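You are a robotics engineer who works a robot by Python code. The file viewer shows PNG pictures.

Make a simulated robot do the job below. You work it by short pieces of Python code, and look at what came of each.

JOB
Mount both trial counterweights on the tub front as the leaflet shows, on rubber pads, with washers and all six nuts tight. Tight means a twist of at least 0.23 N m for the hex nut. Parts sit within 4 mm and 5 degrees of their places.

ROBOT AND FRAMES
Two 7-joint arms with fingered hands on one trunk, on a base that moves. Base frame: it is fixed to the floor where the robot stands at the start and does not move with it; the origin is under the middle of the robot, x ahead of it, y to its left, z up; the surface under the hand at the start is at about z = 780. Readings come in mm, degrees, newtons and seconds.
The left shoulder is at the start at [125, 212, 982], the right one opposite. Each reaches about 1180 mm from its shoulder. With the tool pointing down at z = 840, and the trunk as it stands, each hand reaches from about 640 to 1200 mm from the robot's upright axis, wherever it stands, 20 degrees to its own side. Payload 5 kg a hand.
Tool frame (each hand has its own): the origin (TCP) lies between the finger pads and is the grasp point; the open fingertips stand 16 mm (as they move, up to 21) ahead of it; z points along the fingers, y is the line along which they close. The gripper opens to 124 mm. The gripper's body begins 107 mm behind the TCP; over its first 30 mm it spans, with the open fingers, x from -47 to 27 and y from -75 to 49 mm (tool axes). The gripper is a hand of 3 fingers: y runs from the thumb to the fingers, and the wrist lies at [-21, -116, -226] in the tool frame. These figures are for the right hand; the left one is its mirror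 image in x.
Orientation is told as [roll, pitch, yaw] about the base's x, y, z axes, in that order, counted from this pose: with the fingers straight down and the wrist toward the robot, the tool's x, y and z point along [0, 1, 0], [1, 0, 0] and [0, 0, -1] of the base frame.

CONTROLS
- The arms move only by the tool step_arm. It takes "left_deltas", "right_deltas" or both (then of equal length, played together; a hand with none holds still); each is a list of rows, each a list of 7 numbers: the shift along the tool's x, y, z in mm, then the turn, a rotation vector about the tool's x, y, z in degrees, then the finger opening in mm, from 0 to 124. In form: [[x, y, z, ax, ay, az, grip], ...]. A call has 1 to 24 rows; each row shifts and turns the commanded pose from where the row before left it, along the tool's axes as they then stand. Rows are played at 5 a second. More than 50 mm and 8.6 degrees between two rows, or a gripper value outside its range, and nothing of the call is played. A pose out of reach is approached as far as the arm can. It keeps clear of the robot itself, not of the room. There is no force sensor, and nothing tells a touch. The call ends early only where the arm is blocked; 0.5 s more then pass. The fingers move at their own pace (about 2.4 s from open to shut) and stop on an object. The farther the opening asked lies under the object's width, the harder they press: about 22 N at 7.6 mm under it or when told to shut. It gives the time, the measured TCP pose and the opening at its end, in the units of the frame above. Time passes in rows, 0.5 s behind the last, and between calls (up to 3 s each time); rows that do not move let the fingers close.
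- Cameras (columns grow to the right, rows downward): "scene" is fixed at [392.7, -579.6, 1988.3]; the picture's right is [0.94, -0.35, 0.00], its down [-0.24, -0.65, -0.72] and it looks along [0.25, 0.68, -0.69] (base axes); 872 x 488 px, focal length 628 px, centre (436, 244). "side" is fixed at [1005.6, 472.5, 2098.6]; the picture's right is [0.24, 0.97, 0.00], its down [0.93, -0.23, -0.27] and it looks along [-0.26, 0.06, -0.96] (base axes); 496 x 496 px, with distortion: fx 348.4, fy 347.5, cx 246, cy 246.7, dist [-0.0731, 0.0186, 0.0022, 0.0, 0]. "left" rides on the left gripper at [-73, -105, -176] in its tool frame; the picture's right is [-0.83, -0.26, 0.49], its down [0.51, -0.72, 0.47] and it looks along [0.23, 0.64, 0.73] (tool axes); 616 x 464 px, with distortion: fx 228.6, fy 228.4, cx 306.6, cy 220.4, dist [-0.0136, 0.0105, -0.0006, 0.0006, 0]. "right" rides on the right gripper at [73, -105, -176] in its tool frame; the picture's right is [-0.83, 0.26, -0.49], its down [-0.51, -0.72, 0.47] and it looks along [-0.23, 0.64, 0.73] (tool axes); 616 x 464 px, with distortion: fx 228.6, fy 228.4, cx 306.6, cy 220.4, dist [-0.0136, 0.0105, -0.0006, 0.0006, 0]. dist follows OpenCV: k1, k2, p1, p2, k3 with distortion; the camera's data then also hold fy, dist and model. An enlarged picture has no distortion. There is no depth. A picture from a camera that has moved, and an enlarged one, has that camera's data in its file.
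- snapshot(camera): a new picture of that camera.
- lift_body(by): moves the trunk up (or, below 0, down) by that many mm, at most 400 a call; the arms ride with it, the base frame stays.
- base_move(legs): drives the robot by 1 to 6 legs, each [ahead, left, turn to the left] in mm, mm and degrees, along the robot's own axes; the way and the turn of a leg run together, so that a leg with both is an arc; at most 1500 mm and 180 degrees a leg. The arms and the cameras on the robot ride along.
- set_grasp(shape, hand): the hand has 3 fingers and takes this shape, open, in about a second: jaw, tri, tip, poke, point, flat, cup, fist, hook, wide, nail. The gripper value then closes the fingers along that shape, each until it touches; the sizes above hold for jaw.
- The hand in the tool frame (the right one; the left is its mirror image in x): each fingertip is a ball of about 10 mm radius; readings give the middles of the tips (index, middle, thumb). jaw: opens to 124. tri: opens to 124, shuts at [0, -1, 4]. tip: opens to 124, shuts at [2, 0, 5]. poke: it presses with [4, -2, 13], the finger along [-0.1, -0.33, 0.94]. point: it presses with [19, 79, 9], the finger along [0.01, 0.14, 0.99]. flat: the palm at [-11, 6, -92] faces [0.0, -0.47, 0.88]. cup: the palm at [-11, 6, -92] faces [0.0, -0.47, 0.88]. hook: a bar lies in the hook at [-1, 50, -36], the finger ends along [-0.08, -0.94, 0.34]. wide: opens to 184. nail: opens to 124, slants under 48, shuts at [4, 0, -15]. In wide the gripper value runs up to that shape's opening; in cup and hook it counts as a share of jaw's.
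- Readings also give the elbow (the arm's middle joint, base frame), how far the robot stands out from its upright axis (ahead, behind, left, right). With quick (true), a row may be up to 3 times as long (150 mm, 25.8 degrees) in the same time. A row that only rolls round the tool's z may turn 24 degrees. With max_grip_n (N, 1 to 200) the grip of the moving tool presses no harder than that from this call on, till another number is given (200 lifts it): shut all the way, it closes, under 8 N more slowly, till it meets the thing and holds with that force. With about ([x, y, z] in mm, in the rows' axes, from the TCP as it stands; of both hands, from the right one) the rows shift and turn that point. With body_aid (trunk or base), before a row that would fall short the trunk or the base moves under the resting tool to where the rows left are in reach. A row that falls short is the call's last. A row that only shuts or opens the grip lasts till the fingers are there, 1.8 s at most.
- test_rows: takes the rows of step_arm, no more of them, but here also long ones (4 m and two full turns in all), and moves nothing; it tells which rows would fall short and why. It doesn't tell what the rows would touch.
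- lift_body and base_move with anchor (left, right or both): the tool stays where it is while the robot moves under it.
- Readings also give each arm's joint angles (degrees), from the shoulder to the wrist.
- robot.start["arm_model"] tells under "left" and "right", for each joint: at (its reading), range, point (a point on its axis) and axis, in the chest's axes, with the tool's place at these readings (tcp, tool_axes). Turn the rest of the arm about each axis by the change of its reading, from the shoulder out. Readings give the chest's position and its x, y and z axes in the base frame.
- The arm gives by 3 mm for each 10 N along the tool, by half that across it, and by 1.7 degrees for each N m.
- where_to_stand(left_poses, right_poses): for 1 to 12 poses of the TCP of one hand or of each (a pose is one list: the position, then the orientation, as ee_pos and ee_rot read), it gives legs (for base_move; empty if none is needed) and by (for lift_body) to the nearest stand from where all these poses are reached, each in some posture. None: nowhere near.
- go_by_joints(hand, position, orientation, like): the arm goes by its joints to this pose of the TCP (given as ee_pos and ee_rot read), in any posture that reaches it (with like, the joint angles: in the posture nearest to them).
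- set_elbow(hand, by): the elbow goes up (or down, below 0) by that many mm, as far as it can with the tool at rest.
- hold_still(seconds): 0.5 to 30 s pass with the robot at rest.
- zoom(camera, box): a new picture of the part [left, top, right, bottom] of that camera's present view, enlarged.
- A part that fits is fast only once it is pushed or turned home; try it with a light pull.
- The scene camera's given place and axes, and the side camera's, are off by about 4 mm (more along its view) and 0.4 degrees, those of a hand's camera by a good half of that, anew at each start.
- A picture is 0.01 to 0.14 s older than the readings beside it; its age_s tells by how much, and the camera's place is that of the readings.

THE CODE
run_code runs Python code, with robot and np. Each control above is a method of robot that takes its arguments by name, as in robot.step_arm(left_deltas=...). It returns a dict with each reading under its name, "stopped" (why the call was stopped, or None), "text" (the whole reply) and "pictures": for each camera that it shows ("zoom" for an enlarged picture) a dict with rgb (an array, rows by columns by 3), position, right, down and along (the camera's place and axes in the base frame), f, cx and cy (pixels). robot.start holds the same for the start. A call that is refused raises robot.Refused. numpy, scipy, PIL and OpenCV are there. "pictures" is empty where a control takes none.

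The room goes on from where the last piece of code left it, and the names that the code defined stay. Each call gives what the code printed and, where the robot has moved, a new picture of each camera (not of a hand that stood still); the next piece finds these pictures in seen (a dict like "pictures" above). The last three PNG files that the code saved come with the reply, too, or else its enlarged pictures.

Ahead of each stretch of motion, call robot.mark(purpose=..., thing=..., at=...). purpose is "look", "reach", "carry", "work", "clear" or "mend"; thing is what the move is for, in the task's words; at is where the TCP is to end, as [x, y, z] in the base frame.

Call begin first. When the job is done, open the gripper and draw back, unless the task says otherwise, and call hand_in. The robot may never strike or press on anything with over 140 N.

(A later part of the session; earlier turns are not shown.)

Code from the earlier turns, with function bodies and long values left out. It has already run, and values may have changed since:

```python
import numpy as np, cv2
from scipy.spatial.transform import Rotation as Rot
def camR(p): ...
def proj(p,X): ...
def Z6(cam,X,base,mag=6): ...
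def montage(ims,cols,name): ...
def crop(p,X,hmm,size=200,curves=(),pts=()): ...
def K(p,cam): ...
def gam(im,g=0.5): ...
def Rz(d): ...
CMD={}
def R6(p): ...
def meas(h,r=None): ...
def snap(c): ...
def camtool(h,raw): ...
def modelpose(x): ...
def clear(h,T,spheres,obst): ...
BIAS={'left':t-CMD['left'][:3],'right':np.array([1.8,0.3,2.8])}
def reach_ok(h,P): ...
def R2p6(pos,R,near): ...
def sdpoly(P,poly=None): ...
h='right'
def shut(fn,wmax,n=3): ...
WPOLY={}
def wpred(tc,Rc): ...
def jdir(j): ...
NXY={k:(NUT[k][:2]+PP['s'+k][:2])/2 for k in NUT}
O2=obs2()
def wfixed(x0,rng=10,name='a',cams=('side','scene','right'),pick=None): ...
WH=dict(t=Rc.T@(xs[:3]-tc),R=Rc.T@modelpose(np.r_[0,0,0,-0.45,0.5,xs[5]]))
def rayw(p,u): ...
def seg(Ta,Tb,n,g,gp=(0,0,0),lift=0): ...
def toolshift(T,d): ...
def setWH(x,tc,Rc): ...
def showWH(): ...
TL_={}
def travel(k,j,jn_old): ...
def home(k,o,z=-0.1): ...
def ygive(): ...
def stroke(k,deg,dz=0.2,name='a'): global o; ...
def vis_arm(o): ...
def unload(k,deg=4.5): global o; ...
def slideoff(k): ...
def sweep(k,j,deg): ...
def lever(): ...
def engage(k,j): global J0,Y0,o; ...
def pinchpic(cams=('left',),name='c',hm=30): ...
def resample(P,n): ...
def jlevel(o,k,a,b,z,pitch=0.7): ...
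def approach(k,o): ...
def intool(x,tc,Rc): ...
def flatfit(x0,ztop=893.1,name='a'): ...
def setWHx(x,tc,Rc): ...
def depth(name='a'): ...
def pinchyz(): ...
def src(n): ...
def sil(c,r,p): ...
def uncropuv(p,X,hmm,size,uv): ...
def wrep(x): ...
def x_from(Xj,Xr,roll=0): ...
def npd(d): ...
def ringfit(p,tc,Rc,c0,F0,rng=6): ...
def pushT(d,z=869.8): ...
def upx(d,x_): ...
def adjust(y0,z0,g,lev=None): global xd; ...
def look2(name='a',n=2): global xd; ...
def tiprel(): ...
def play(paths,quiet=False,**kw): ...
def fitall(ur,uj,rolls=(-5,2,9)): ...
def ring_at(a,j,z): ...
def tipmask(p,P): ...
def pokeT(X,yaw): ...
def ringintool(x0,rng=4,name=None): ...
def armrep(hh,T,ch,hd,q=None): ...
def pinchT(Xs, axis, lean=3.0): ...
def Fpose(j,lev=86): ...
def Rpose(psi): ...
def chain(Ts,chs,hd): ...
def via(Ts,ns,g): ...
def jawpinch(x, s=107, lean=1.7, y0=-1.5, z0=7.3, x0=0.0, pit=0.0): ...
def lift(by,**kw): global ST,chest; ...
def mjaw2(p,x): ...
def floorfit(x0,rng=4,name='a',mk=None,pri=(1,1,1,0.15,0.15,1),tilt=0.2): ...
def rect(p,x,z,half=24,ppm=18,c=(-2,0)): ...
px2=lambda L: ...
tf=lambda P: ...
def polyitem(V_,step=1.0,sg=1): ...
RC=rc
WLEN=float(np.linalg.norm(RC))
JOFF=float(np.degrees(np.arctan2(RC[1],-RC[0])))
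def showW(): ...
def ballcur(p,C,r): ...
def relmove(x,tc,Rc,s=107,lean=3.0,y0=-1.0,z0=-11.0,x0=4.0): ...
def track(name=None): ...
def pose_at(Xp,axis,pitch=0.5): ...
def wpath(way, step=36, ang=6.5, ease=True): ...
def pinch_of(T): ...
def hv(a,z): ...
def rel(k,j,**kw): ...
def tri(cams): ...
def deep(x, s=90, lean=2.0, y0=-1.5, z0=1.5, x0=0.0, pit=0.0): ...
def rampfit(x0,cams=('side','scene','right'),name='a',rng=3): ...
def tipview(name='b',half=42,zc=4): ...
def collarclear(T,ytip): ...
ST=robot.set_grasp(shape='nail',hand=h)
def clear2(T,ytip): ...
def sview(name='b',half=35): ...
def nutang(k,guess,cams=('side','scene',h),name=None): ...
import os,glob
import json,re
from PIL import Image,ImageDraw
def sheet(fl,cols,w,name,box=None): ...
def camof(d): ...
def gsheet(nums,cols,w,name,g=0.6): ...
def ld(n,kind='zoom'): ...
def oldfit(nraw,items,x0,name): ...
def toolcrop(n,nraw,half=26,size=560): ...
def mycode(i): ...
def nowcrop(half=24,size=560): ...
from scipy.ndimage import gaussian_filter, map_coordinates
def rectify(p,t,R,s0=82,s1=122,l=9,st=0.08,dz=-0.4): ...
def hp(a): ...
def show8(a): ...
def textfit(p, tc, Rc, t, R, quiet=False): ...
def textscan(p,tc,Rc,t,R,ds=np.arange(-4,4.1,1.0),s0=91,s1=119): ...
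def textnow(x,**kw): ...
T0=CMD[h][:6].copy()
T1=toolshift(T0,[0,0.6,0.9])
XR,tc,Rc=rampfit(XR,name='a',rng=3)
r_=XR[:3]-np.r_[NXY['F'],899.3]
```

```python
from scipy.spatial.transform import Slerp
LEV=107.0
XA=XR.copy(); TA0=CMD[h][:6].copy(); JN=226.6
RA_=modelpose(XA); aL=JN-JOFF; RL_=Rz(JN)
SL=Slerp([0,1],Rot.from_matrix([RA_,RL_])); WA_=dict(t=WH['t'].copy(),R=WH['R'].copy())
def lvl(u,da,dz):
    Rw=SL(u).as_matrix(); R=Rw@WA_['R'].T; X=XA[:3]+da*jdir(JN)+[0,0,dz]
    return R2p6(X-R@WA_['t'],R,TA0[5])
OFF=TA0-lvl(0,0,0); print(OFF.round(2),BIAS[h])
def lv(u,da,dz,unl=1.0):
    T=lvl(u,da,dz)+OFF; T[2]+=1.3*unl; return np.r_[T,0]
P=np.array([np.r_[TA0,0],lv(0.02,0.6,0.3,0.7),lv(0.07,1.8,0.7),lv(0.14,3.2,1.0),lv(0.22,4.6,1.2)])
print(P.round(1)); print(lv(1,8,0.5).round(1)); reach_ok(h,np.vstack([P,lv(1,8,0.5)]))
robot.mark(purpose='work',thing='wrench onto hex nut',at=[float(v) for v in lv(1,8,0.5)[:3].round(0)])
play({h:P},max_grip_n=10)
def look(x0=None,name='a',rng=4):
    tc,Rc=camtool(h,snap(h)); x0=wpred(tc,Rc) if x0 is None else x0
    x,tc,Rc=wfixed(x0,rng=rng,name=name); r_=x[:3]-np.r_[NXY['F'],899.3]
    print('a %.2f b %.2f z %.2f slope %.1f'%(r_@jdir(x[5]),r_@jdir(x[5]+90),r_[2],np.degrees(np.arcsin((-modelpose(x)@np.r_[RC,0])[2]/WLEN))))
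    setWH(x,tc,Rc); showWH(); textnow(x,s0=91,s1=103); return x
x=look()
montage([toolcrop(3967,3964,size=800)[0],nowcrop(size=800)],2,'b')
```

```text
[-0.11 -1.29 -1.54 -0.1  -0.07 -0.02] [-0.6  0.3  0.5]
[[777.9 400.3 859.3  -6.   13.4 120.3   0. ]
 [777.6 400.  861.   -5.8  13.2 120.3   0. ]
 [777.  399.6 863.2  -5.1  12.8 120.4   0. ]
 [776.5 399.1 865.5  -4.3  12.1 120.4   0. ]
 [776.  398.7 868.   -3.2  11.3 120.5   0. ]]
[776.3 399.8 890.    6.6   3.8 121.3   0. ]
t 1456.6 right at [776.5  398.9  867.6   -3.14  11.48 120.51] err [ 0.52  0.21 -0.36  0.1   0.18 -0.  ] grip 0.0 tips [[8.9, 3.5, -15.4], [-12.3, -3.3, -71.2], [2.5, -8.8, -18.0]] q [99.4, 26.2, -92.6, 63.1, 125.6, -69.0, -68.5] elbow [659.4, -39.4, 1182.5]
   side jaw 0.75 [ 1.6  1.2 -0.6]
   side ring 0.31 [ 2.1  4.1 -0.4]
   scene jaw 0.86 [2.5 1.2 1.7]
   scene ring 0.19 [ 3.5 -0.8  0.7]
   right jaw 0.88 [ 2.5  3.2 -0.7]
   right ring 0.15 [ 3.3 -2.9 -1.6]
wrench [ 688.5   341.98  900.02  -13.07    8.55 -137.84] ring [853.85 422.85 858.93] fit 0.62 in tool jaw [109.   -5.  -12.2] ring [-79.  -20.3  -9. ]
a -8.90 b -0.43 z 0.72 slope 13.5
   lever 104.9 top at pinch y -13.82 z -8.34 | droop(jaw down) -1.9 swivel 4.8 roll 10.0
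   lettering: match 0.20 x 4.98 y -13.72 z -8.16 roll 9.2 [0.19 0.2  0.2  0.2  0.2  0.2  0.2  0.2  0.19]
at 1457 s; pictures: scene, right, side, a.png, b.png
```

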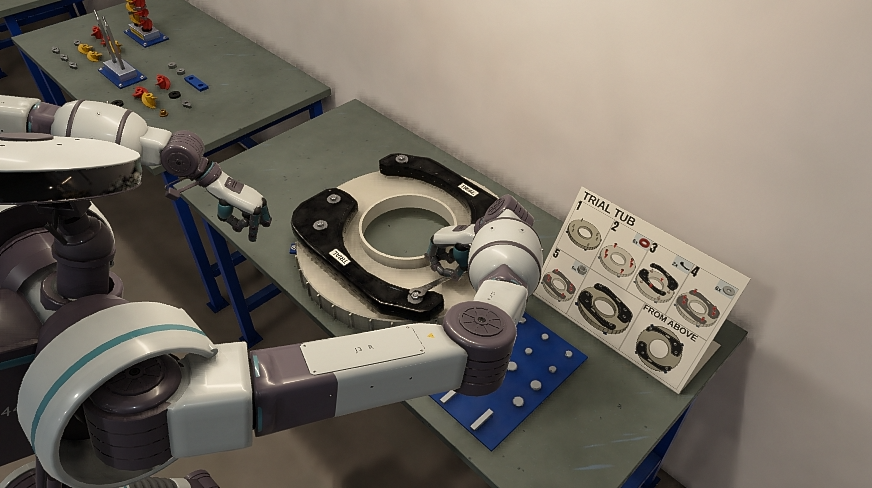

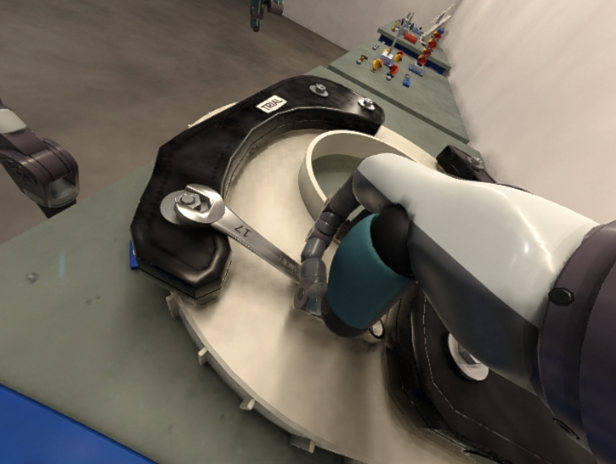

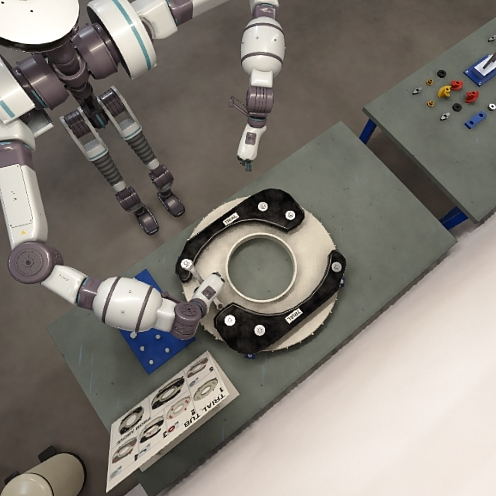

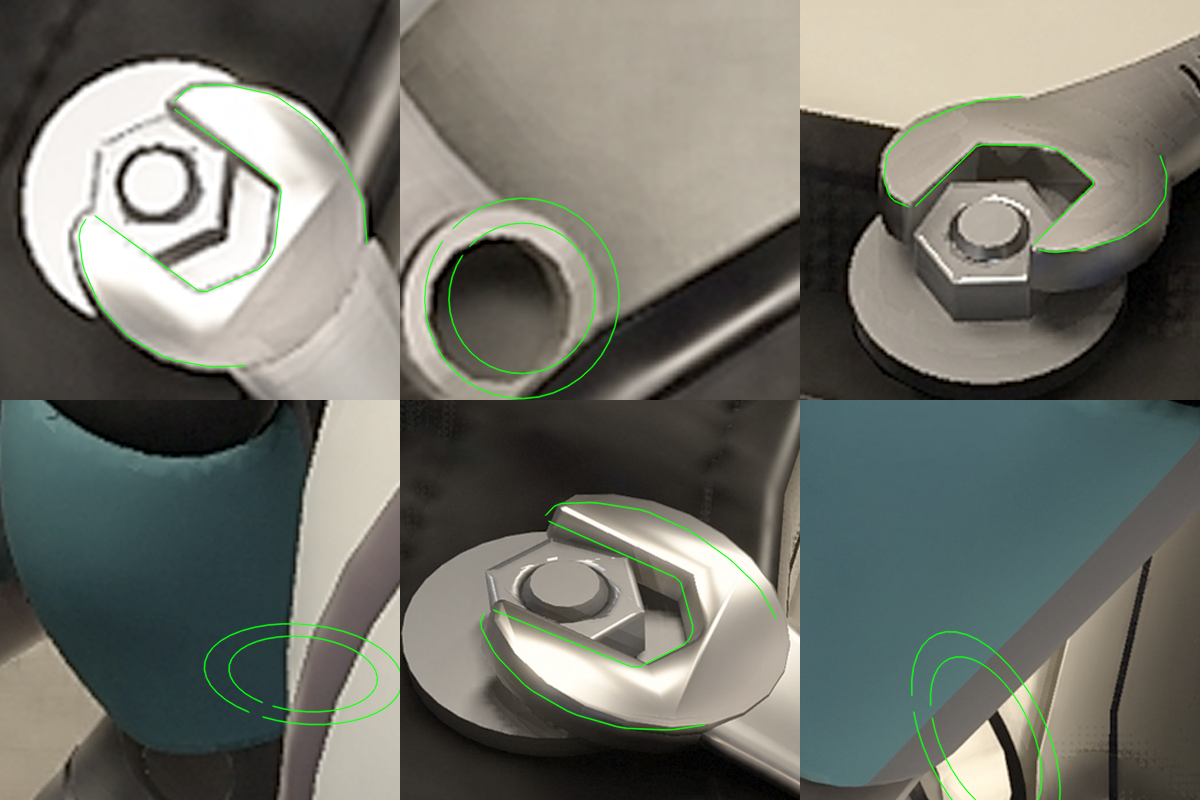

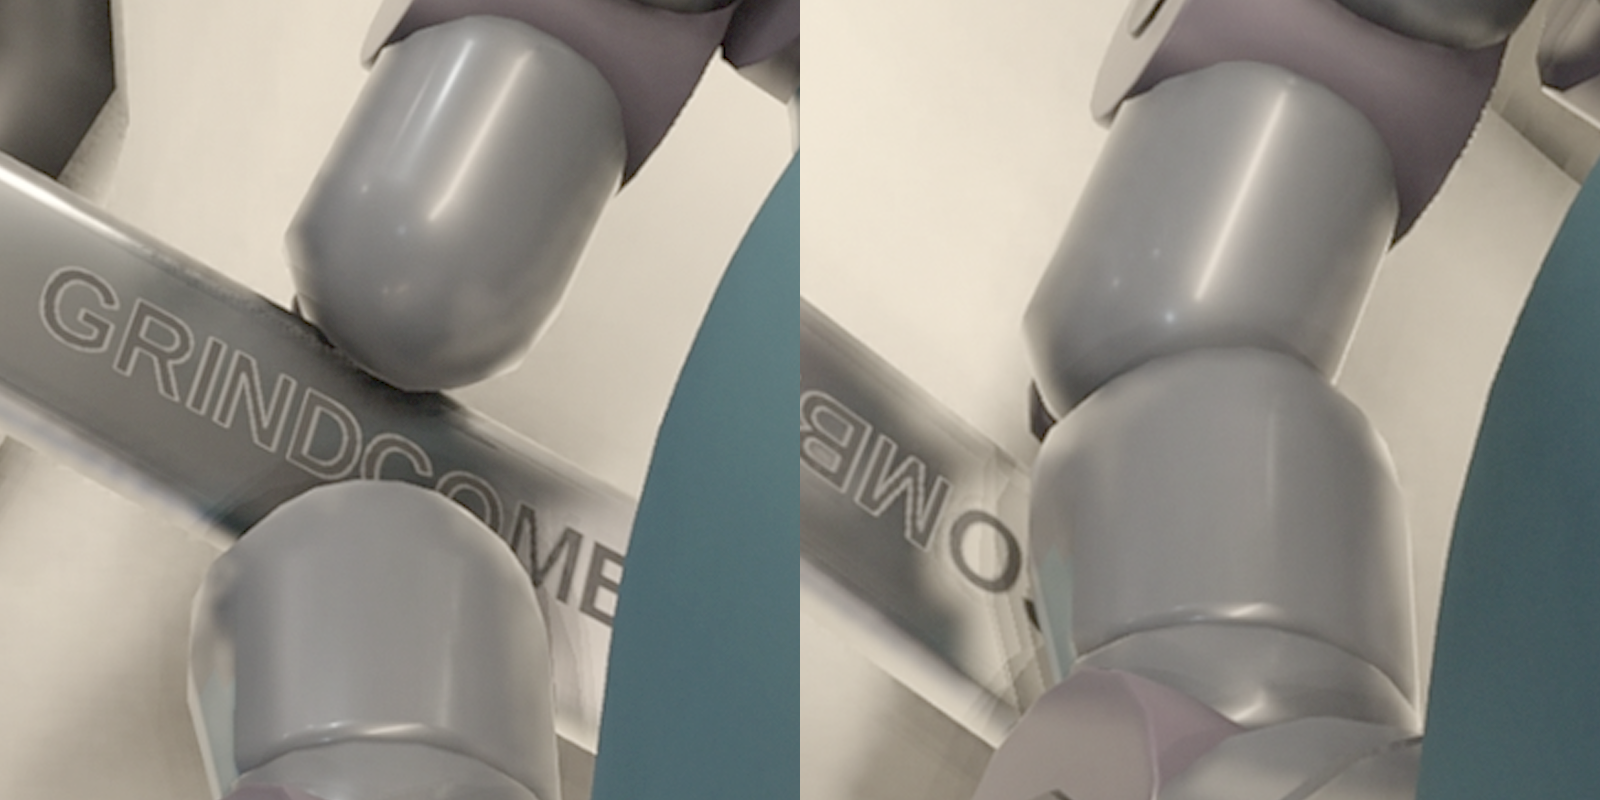

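```python
x0=x.copy(); x0[5]-=1.0
XR,tc,Rc=rampfit(x0,name=None,rng=6); XR,tc,Rc=rampfit(XR,name='a',rng=2); setWH(XR,tc,Rc); showWH()
r_=XR[:3]-np.r_[NXY['F'],899.3]; print('a %.2f b %.2f z %.2f'%(r_@jdir(XR[5]),r_@jdir(XR[5]+90),r_[2]))
Xc=tc+Rc@[0,5,-40]; FV={}
ims=[]
for c in ('scene','left'):
    p=K(Z6(c,Xc,K(snap(c),c),5 if c=='scene' else 4.5),c); FV[c]=p
    im=Image.fromarray(gam(p['rgb'],0.55)); ims.append(im); print(c,im.size)
ims[0].resize((1744,976),Image.LANCZOS).save('b.png'); ims[1].resize((1232,928),Image.LANCZOS).save('c.png')
TCF,RCF=tc.copy(),Rc.copy()
print(TL_)
```

```text
side jaw 0.79 [-0.6 -0.7  0.2]
   side ring 0.93 [-0.7 -0.3  0.1]
   scene jaw 0.88 [ 0.4 -0.1 -0. ]
   scene ring 0.12 [-6.2  1.  -1.7]
   right jaw 0.8 [0.2 1.7 0.5]
   right ring 0.5 [-3.2 -1.5 -2. ]
wrench [ 688.57  341.92  900.18  -13.45   10.41 -138.68] roll 7.7 axis 205.0 slope 15.2 fit 0.60 ring [854.  419.5 853.6]
   side jaw 0.79 [-0.6 -0.7  0.2]
   side ring 0.93 [-0.2 -0.5  0.1]
   scene jaw 0.89 [-0.9 -0.  -0.3]
   scene ring 0.06 [0.6 1.3 1.4]
   right jaw 0.82 [0.2 1.7 0.5]
   right ring 0.52 [-0.7  1.6  1. ]
wrench [ 688.58  341.96  900.18  -13.49   10.39 -138.67] roll 7.7 axis 205.0 slope 15.2 fit 0.58 ring [854.  419.6 853.6]
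   lever 105.2 top at pinch y -15.62 z -5.41 | droop(jaw down) -3.6 swivel 5.8 roll 9.4
a -8.94 b -0.50 z 0.88
scene (872, 488)
left (616, 462)
{'D': {'turn': 71.7, 'give': -1.4900000000000002, 'arm': -3.692787626683758}, 'C': {'turn': np.float64(90.55656114422817), 'pinch': 0.888697497429463, 'arm': 0.11767189332687245, 'armread': 2.2638214621480035, 'back': np.float64(0.697418208726063)}, 'B': {'turn': np.float64(93.3016990854226), 'pinch': 0.8892514047113491, 'arm': 1.8282387603990307, 'armread': 1.930658890790143, 'back': np.float64(-0.24219734207690635)}, 'A': {'turn': np.float64(94.21229317199786), 'pinch': 0.5788489095389044, 'arm': 2.4100109979382154, 'armread': 0.8684807385560593, 'back': np.float64(1.4948272678712584)}}
at 1457 s; pictures: a.png, b.png, c.png
```

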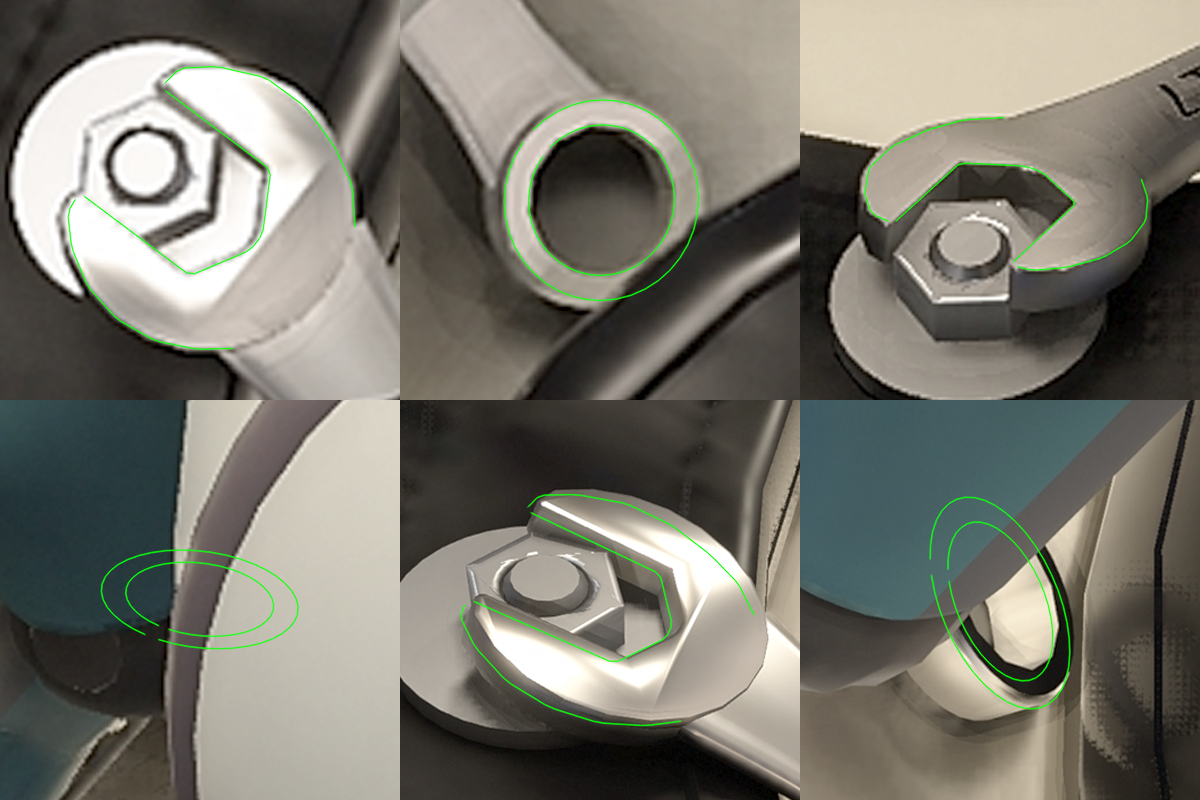

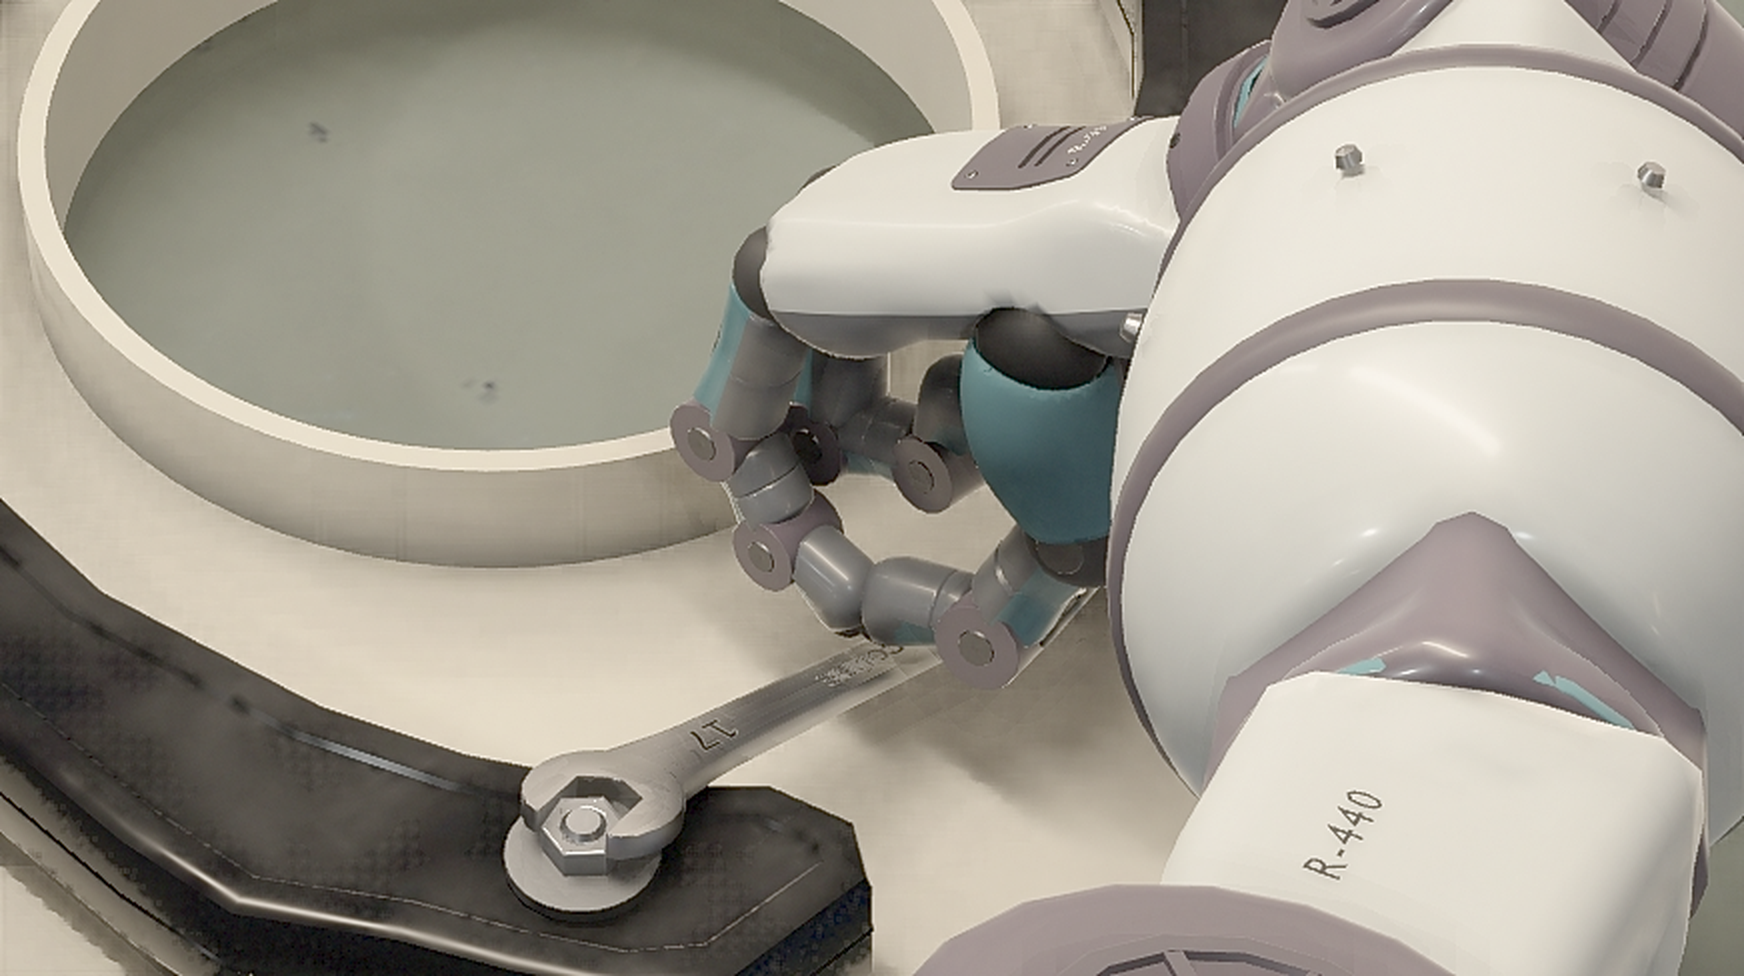

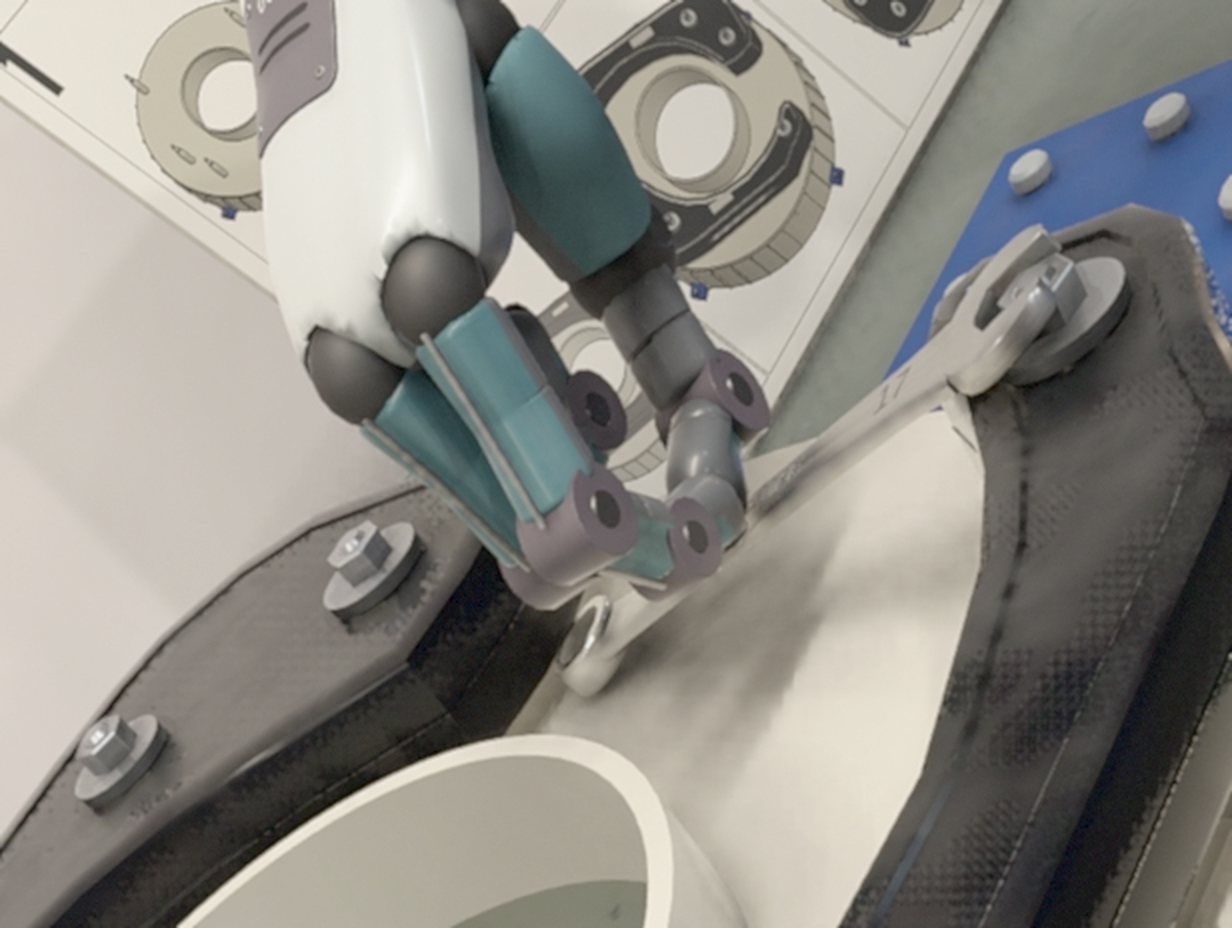

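```python
def tri2(obs):
    A_=np.zeros((3,3)); b_=np.zeros(3)
    for p,u in obs:
        d=rayw(p,np.array(u,float)); d=np.ravel(d)/np.linalg.norm(d); M_=np.eye(3)-np.outer(d,d); A_+=M_; b_+=M_@p['position']
    X=np.linalg.solve(A_,b_); return X,[round(float(np.linalg.norm(np.cross(X-p['position'],np.ravel(rayw(p,np.array(u,float)))/np.linalg.norm(rayw(p,np.array(u,float)))))),1) for p,u in obs]
pl2=dict(FV['left']); 
# tie the left camera to the nut's stud
uN=proj(pl2,np.r_[NXY['F'],900.6][None])[0]*2; print('stud in left picture',uN)
for nm,us,ul in (('iPIP',(701,443),(606,508)),('iDIP',(760,556),(695,538)),('tIP',(976,647),(740,388)),('mDIP',(921,477),(598,407))):
    X,e_=tri2([(FV['scene'],np.array(us)/2),(FV['left'],np.array(ul)/2)]); print(nm,(RCF.T@(X-TCF)).round(1),e_)
def onx(p,u,xt):
    d=RCF.T@np.ravel(rayw(p,np.array(u,float))); o_=RCF.T@(p['position']-TCF); return o_+d*(xt-o_[0])/d[0]
print(ST[h+'_fingertips'])
for nm,us,xt in (('mPIP',(808,444),-4),('tMCP',(1061,553),15)): print(nm,onx(FV['scene'],np.array(us)/2,xt).round(1))
print('mm per px',np.linalg.norm(TCF-FV['scene']['position'])/FV['scene']['f']/2)
```

```text
stud in left picture [1034.24  281.06]
iPIP [ 19.9  42.5 -41.4] [0.2, 0.2]
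iDIP [ 17.2  21.4 -18.1] [0.3, 0.3]
tIP [ 11.5 -39.  -25.2] [0.2, 0.2]
mDIP [ -2.3  -6.4 -49.9] [0.4, 0.4]
[[8.9, 3.5, -15.4], [-12.3, -3.3, -71.2], [2.5, -8.8, -18.0]]
mPIP [ -4.   27.3 -37.8]
tMCP [ 15.  -56.9 -67.6]
mm per px 0.24428278223574942
at 1457 s; pictures: none, as the robot has not moved
```

```python
js=sorted(glob.glob('pics/*.json'),key=lambda f:int(re.findall(r'\d+',f)[0])); META=[(int(re.findall(r'\d+',f)[0]),f,json.load(open(f))) for f in js]
# scene zooms that show the fingertips, with the hand pose then
lastraw=None; cand=[]
for n,f,d in META:
    if f.endswith('_right.json'): lastraw=n
    if n>5655 and f.endswith('_zoom.json') and camof(d)=='scene':
        rw=json.load(open('pics/%03d_right.json'%lastraw)); rw={k:(np.array(v) if isinstance(v,list) else v) for k,v in rw.items()}; t_,R_2=camtool(h,rw)
        dd={k:(np.array(v) if isinstance(v,list) else v) for k,v in d.items()}; v=camR(dd)@(t_+R_2@[4,0,-14]-dd['position']); u=(d['cx']+d['f']*v[0]/v[2],d['cy']+d['f']*v[1]/v[2])
        if abs(u[0]-436)<25 and abs(u[1]-244)<25: cand.append((n,lastraw))
print(cand)
def gridview(n,nraw,xt=-3.0,half=50,size=850):
    rw=ld(nraw,'right'); t_,R_2=camtool(h,rw); p=K(ld(n),'scene')
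    Y_,Z_=np.meshgrid(np.linspace(-half,half,size),np.linspace(-30-half*0.7,-30+half*0.7,int(size*0.7)))
    P=np.stack([np.full_like(Y_,xt),Y_,Z_],-1).reshape(-1,3)@R_2.T+t_; u=proj(p,P)
    im=np.stack([map_coordinates(p['rgb'][...,k].astype(float),[u[:,1]-0.5,u[:,0]-0.5],order=1) for k in range(3)],-1).reshape(Y_.shape+(3,))
    im=Image.fromarray(gam(im.clip(0,255).astype(np.uint8),0.55)); dr=ImageDraw.Draw(im)
    for y in range(-40,41,10):
        for z in range(-60,1,10):
            a,b=(y+half)/(2*half)*size,(z+30+half*0.7)/(2*half)*size; dr.ellipse([a-2,b-2,a+2,b+2],fill=(0,255,0)); 
            if y%20==0 and z%20==0: dr.text((a+3,b+3),'%d,%d'%(y,z),fill=(255,255,0))
    dr.text((3,3),str(n),fill=(255,0,0)); return np.array(im)
```

```text
[(5666, 5663), (5671, 5668), (5685, 5682), (5700, 5697), (5715, 5712), (5780, 5777), (5853, 5849)]
at 1457 s; pictures: none, as the robot has not moved
```

```python
montage([gridview(5671,5668),gridview(5685,5682),gridview(5700,5697),gridview(5715,5712)],2,'a')
```

```text
at 1457 s; pictures: a.png
```

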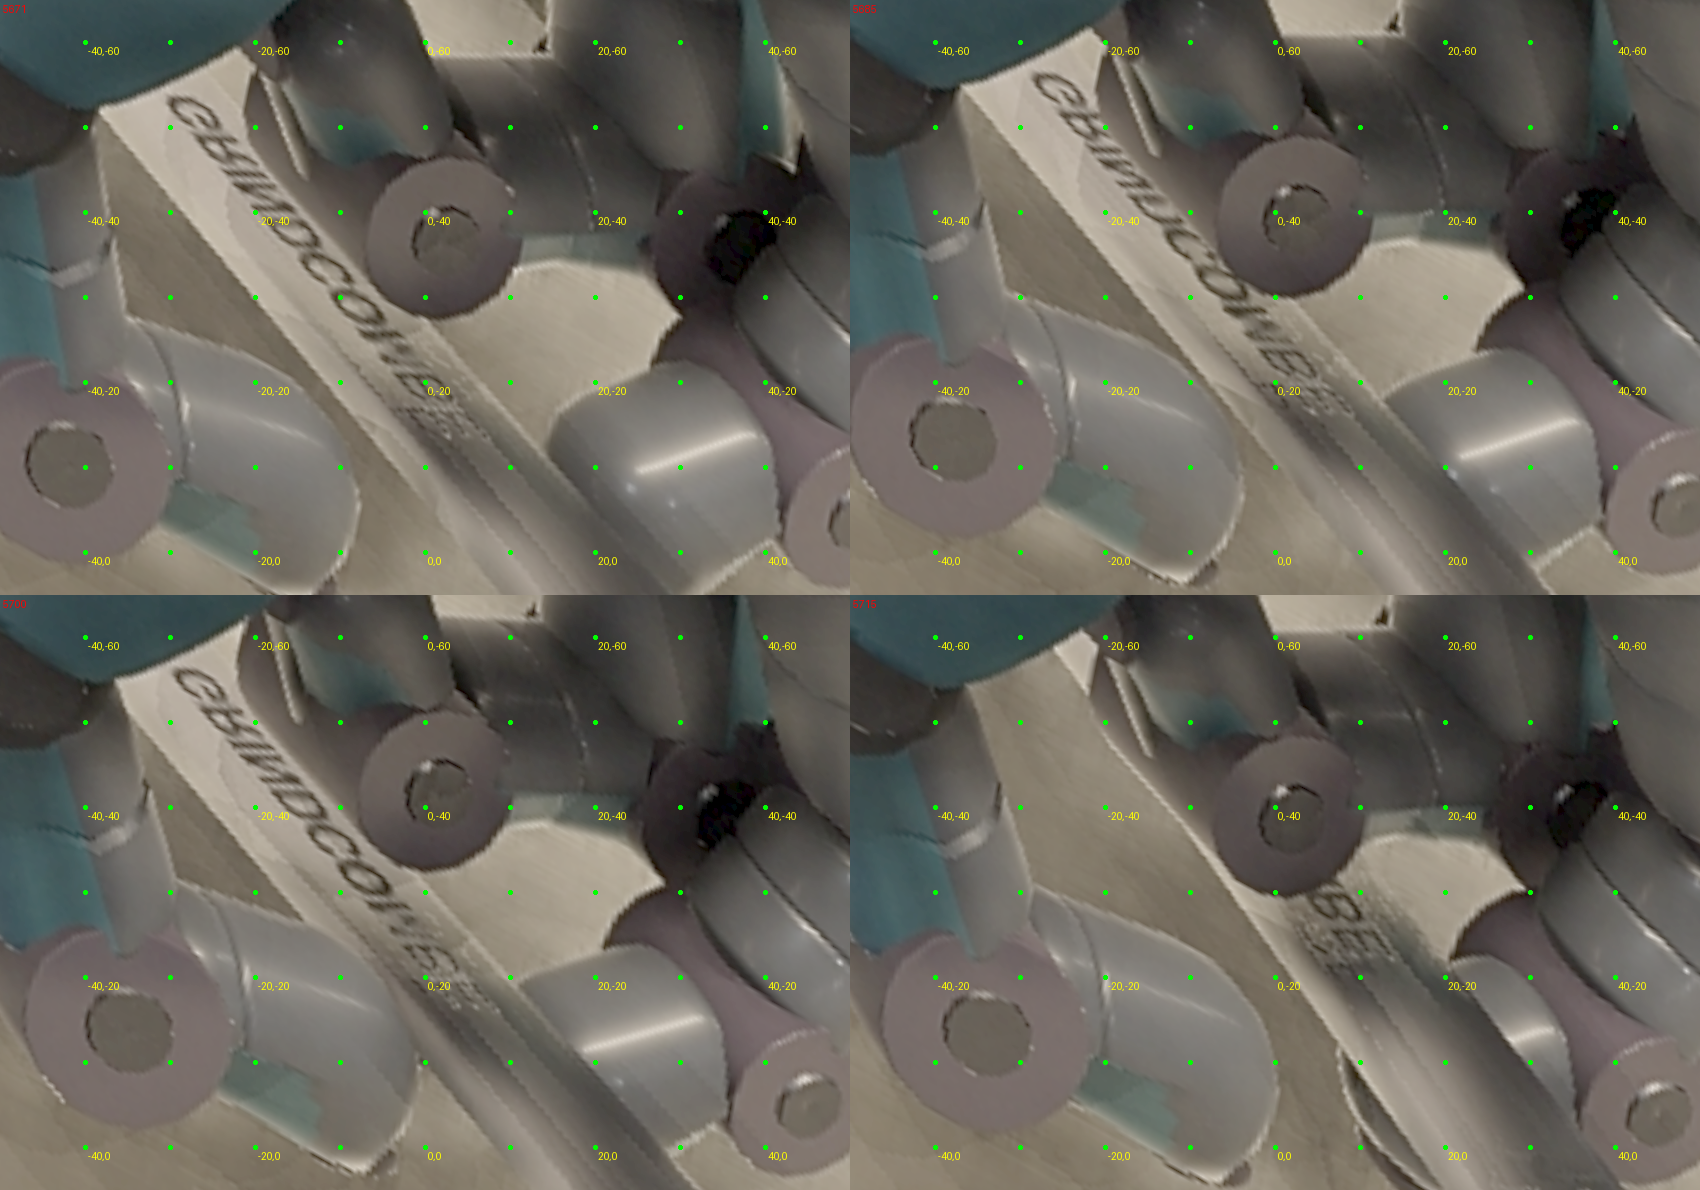

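```python
for rg in ((850,427.6),(847.5,437),(844.3,449.2),(854,419.6)): print(rg,float(np.ravel(sdpoly(np.array([rg]),WPOLY['far']))[0]).__round__(1))
for ax in (21,23,25,27,29,31,33):
    row=[]
    for a in (-9,-6,-3,-1):
        rg=NXY['F']-a*jdir(ax+JOFF)[:2]+WLEN*jdir(ax)[:2]; row.append(round(float(np.ravel(sdpoly(rg[None],WPOLY['far']))[0]),1))
    print(ax,row)
def handR(axis,pitch,rho):
    # tool x along the wrench toward the jaw, pitched up by pitch; index side raised by rho
    e=jdir(axis)*np.cos(np.radians(pitch))+np.array([0,0,np.sin(np.radians(pitch))]); y=jdir(axis-90); z=np.cross(e,y)
    return np.c_[e,y,z]@Rot.from_rotvec([-np.radians(rho),0,0]).as_matrix()
def handat(X,loc,axis,pitch,rho):
    R=handR(axis,pitch,rho); T=R2p6(np.array(X,float)-R@np.array(loc,float),R,axis-90); T[:3]-=BIAS[h]; return T
def hpt(x,lev): return x[:3]+modelpose(x)@np.r_[RC*lev/WLEN+np.array([-RC[1],RC[0]])/WLEN*1.1,-0.4]
print(handR(205,11,4).round(2), R6(CMD[h][:6]).round(2))
Xp=hpt(XR,112); TC_=handat(Xp,[4.5,-1.0,-26.5],205,11,7); TB_=handat(Xp,[4.5,-1.0,-2.0],205,11,7); print(Xp.round(1),TC_.round(1),TB_.round(1),CMD[h].round(1))
OPEN=[(5,24,-14,10.3),(3,-24.5,-16,10.5),(5,40,-24,11),(5,55,-48,13),(5,52,-80,14),(2,-50,-24,12),(0,-58,-67,16),(-14,2,-37,12),(-15,36,-37,13),(-18,48,-75,14)]
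print(clear(h,np.r_[TC_[:3]+BIAS[h],TC_[3:6]],OPEN,O2)[:2], list(O2))
```

```text
(850, 427.6) 12.7
(847.5, 437) 12.3
(844.3, 449.2) 12.2
(854, 419.6) 12.8
21 [7.7, 10.6, 13.6, 15.6]
23 [7.1, 10.1, 13.0, 15.0]
25 [6.8, 9.7, 12.6, 14.6]
27 [6.7, 9.6, 12.5, 14.4]
29 [7.5, 10.1, 12.7, 14.6]
31 [9.3, 11.8, 14.4, 16.1]
33 [11.3, 13.8, 16.3, 18.0]
[[-0.89 -0.41 -0.2 ]
 [-0.41  0.91 -0.02]
 [ 0.19  0.07 -0.98]] [[-0.84 -0.5  -0.2 ]
 [-0.5   0.86 -0.06]
 [ 0.2   0.05 -0.98]]
[786.  388.5 870.3] [784.2 391.8 843.2   1.8  12.9 114.3] [789.7 391.1 867.1   1.8  12.9 114.3] [776.  398.7 868.   -3.2  11.3 120.5   0. ]
(np.float64(7.0), 'tub') ['tub', 'leaf', 'near', 'far', 'p0', 'p1', 'p2', 'p5', 'd0', 'd1', 'd2', 'd3', 'qn1', 'qn2', 'qn4', 'qn5', 'r1_0', 'r1_1', 'r1_2', 'r1_3', 'r1_4', 'r1_5', 'r1_6', 'r1_7', 'collar', 'nutA', 'nutB', 'nutC', 'nutD', 'nutE', 'nutF']
at 1457 s; pictures: none, as the robot has not moved
```

```python
Xp=hpt(XR,118); TC_=handat(Xp,[4.5,-1.0,-26.3],205,11,7); TB_=handat(Xp,[4.5,-1.0,-1.0],205,11,7)
print(clear(h,np.r_[TC_[:3]+BIAS[h],TC_[3:6]],OPEN,O2)[:2])
T0=CMD[h][:6].copy(); TA_=toolshift(T0,[0,-2,-4.5]); TB_[2]+=2
P=np.vstack([np.r_[T0,0],np.r_[TA_,28],seg(TA_,TB_,2,28)[1:],seg(TB_,TC_,4,28)[1:],np.r_[TC_,28]]); print(P.round(1)); reach_ok(h,P)
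robot.mark(purpose='mend',thing='wrench',at=[float(v) for v in TC_[:3].round(0)])
play({h:P},max_grip_n=5)
XR,tc,Rc=rampfit(XR,name='a',rng=3); setWH(XR,tc,Rc); showWH(); tiprel()
r_=XR[:3]-np.r_[NXY['F'],899.3]; print('a %.2f b %.2f z %.2f'%(r_@jdir(XR[5]),r_@jdir(XR[5]+90),r_[2]))
def gridnow(xt=-3.0,half=50,size=850,cam='scene'):
    t_,R_2=camtool(h,snap(h)); p=K(Z6(cam,t_+R_2@[0,0,-28],K(snap(cam),cam),6),cam)
    Y_,Z_=np.meshgrid(np.linspace(-half,half,size),np.linspace(-30-half*0.7,-30+half*0.7,int(size*0.7)))
    P=np.stack([np.full_like(Y_,xt),Y_,Z_],-1).reshape(-1,3)@R_2.T+t_; u=proj(p,P)
    im=np.stack([map_coordinates(p['rgb'][...,k].astype(float),[u[:,1]-0.5,u[:,0]-0.5],order=1) for k in range(3)],-1).reshape(Y_.shape+(3,))
    im=Image.fromarray(gam(im.clip(0,255).astype(np.uint8),0.55)); dr=ImageDraw.Draw(im)
    for y in range(-40,41,10):
        for z in range(-60,1,10):
            a,b=(y+half)/(2*half)*size,(z+30+half*0.7)/(2*half)*size; dr.ellipse([a-2,b-2,a+2,b+2],fill=(0,255,0))
            if y%20==0 and z%20==0: dr.text((a+3,b+3),'%d,%d'%(y,z),fill=(255,255,0))
    return np.array(im)
def cview(name='b'):
    raw=snap(h); tc,Rc=camtool(h,raw); Xc=tc+Rc@[4,0,-25]
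    montage([gam(crop(K(Z6(c,Xc,K(raw if c==h else snap(c),c),5),c),Xc,hf,590,[])[0],0.55) for c,hf in ((h,34),('scene',45),('left',45))],3,name)
cview()
```

```text
(np.float64(5.7), 'tub')
[[776.  398.7 868.   -3.2  11.3 120.5   0. ]
 [777.9 397.2 872.3  -3.2  11.3 120.5  28. ]
 [786.5 395.4 870.4  -0.8  12.2 117.4  28. ]
 [795.2 393.5 868.5   1.8  12.9 114.3  28. ]
 [794.1 393.6 863.3   1.8  12.9 114.3  28. ]
 [792.4 393.9 855.2   1.8  12.9 114.3  28. ]
 [790.6 394.1 847.    1.8  12.9 114.3  28. ]
 [789.5 394.3 841.8   1.8  12.9 114.3  28. ]
 [789.5 394.3 841.8   1.8  12.9 114.3  28. ]]
t 1458.5 right at [789.7  396.   841.9    1.65  12.89 114.46] err [ 0.16  1.74  0.06 -0.1  -0.01  0.14] grip 27.9 tips [[3.9, 23.9, -15.2], [-12.6, -5.3, -56.4], [3.6, -24.6, -15.0]] q [96.2, 27.9, -90.8, 62.2, 127.3, -64.1, -69.0] elbow [652.2, -55.0, 1159.5]
   side jaw 0.8 [-0.8 -0.5  0.3]
   side ring 0.93 [-0.1 -0.3  0. ]
   scene jaw 0.92 [ 0.1 -0.5 -0.4]
   scene ring 0.27 [ 3.3 -0.1  1.3]
   right jaw 0.78 [-0.2 -0.1  0.2]
   right ring 0.05 [ 2.2 -0.3  0.4]
wrench [ 688.51  341.87  900.33  -13.41   10.48 -138.66] roll 7.6 axis 205.0 slope 15.3 fit 0.70 ring [853.9 419.5 853.6]
   lever 118.3 top at pinch y -2.86 z -25.77 | droop(jaw down) -4.3 swivel 0.7 roll 14.4
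index along 119.4 lateral 28.5 above top -3.5
thumb along 120.4 lateral -18.4 above top -15.7
a -8.82 b -0.47 z 1.03
at 1459 s; pictures: scene, right, side, a.png, b.png
```

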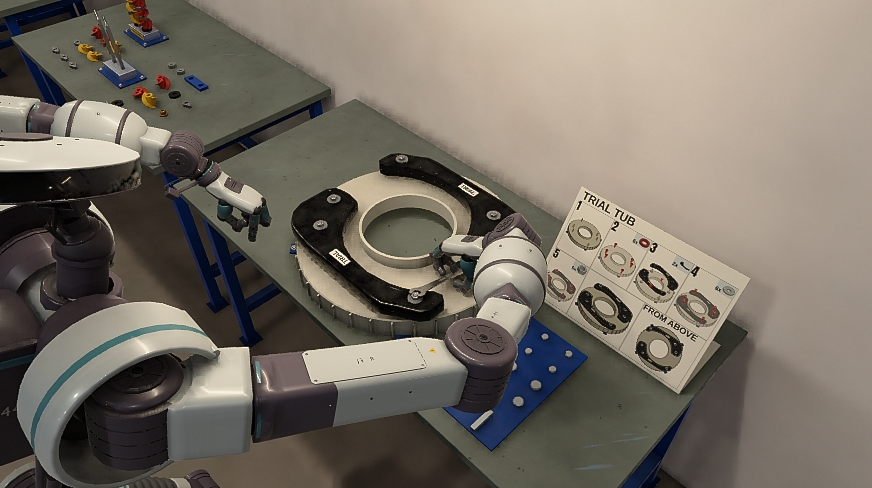

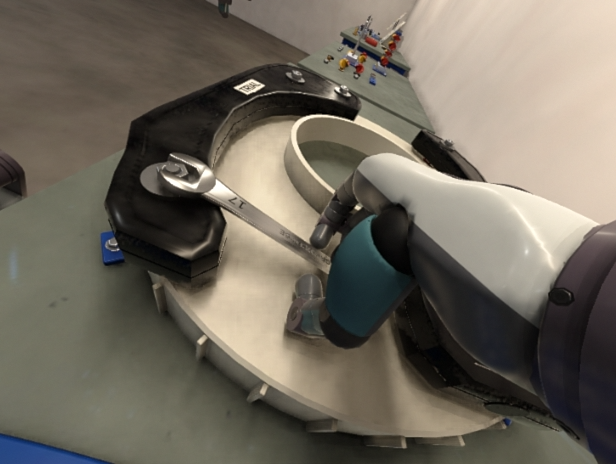

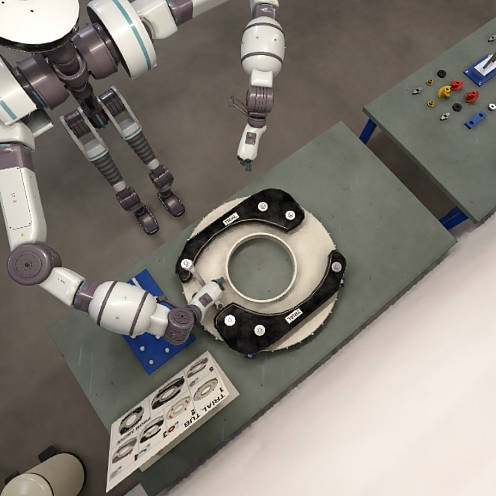

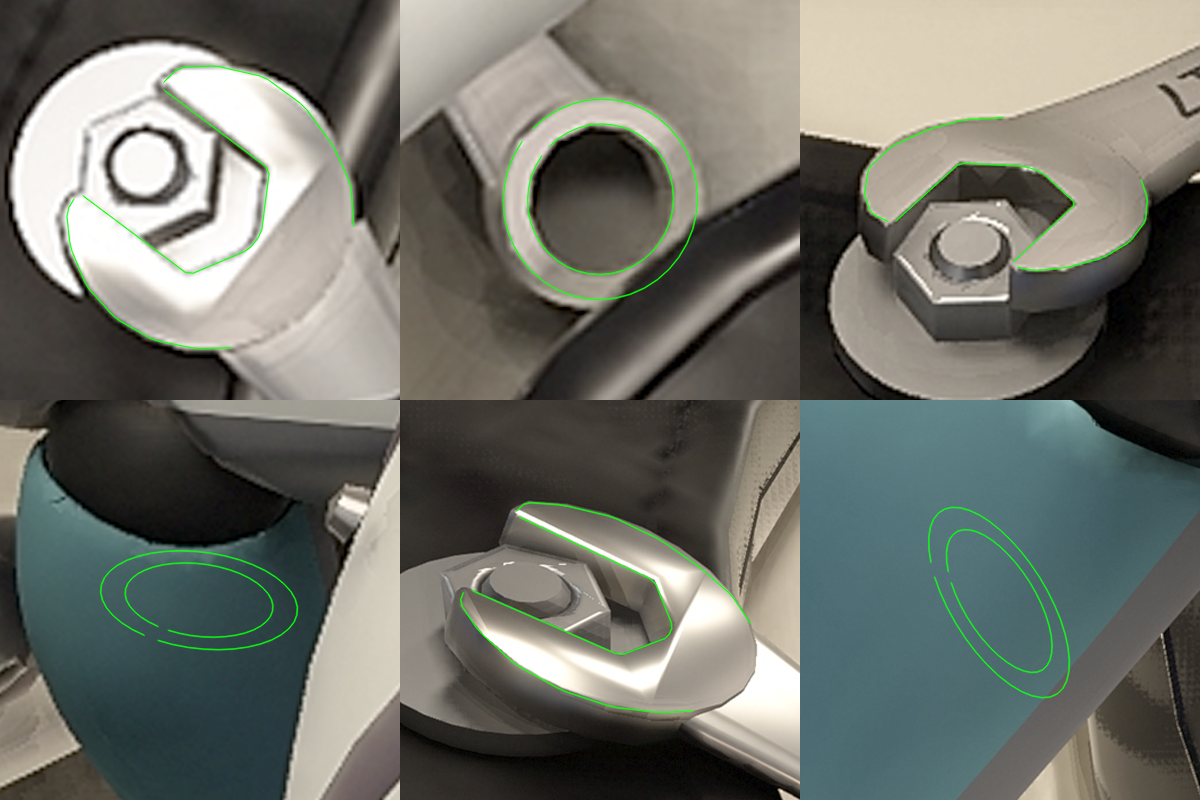

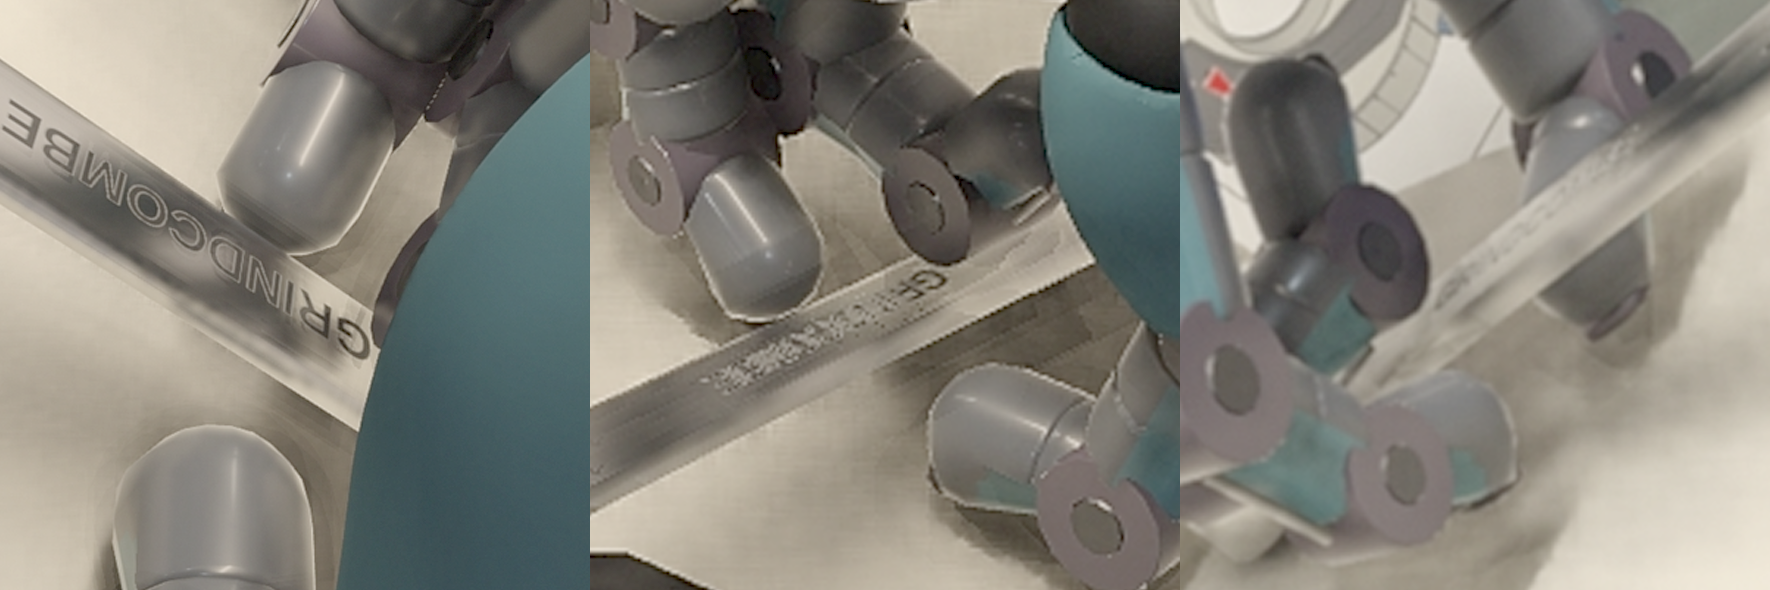

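```python
T0=CMD[h][:6].copy(); Xp=hpt(XR,118)
T1=handat(Xp,[4.5,-1.0,-28.2],205,11,1.5); T1[:3]+=-(tc-T0[:3]-BIAS[h])*0.5; print(T1-T0, clear(h,np.r_[T1[:3]+BIAS[h],T1[3:6]],OPEN,O2)[:2])
robot.mark(purpose='reach',thing='wrench',at=[float(v) for v in T1[:3].round(0)])
P=np.array([np.r_[T0,28],np.r_[0.5*T0+0.5*T1,22],np.r_[T1,16]]+[np.r_[T1,g] for g in (16,10,10,6,6,0,0,0)])
play({h:P},max_grip_n=5)
def look(x0,name='a',rng=5,cams=('side','scene','right')):
    x,tc,Rc=wfixed(x0,rng=rng,name=name,cams=cams); r_=x[:3]-np.r_[NXY['F'],899.3]; Rm=modelpose(x); e=-Rm@np.r_[RC,0]/WLEN
    print('a %.2f b %.2f z %.2f slope %.1f axis %.1f roll %.1f'%(r_@jdir(x[5]),r_@jdir(x[5]+90),r_[2],np.degrees(np.arcsin(e[2])),np.degrees(np.arctan2(e[1],e[0]))%360,np.degrees(np.arcsin(np.cross(Rm[:,2],e)[2]))))
    setWH(x,tc,Rc); showWH(); return x,tc,Rc
x,tc,Rc=look(XR); cview()
```

```text
[ 0.48 -2.85 -2.5  -5.04 -2.29  0.53] (np.float64(5.4), 'tub')
t 1462.0 right at [790.9  391.4  840.    -3.14  10.66 114.75] err [ 0.88 -0.01  0.66  0.14  0.06 -0.1 ] grip 0.0 tips [[6.8, 6.3, -15.6], [-12.9, -4.3, -64.7], [1.1, -8.1, -17.4]] q [99.1, 26.8, -95.0, 62.4, 125.5, -64.3, -66.3] elbow [657.6, -44.6, 1172.4]
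   side jaw 0.76 [-0.8  0.7  0.1]
   side ring 0.31 [-1.8  3.6  0.1]
   scene jaw 0.9 [ 1.4 -0.5  0. ]
   scene ring 0.26 [2.1 2.2 2.8]
   right jaw 0.92 [ 1.7  0.2 -1.5]
   right ring 0.12 [5.8 1.4 3. ]
wrench [ 689.5   341.96  899.98  -13.46    9.67 -143.67] ring [862.17 405.05 857.88] fit 0.69 in tool jaw [122.4  -1.1 -38.1] ring [-65.5 -17.  -32.7]
a -9.60 b -0.72 z 0.68 slope 13.8 axis 199.9 roll 9.0
   lever 118.5 top at pinch y -11.45 z -32.44 | droop(jaw down) -2.5 swivel 5.0 roll 9.7
at 1462 s; pictures: scene, right, side, a.png, b.png
```

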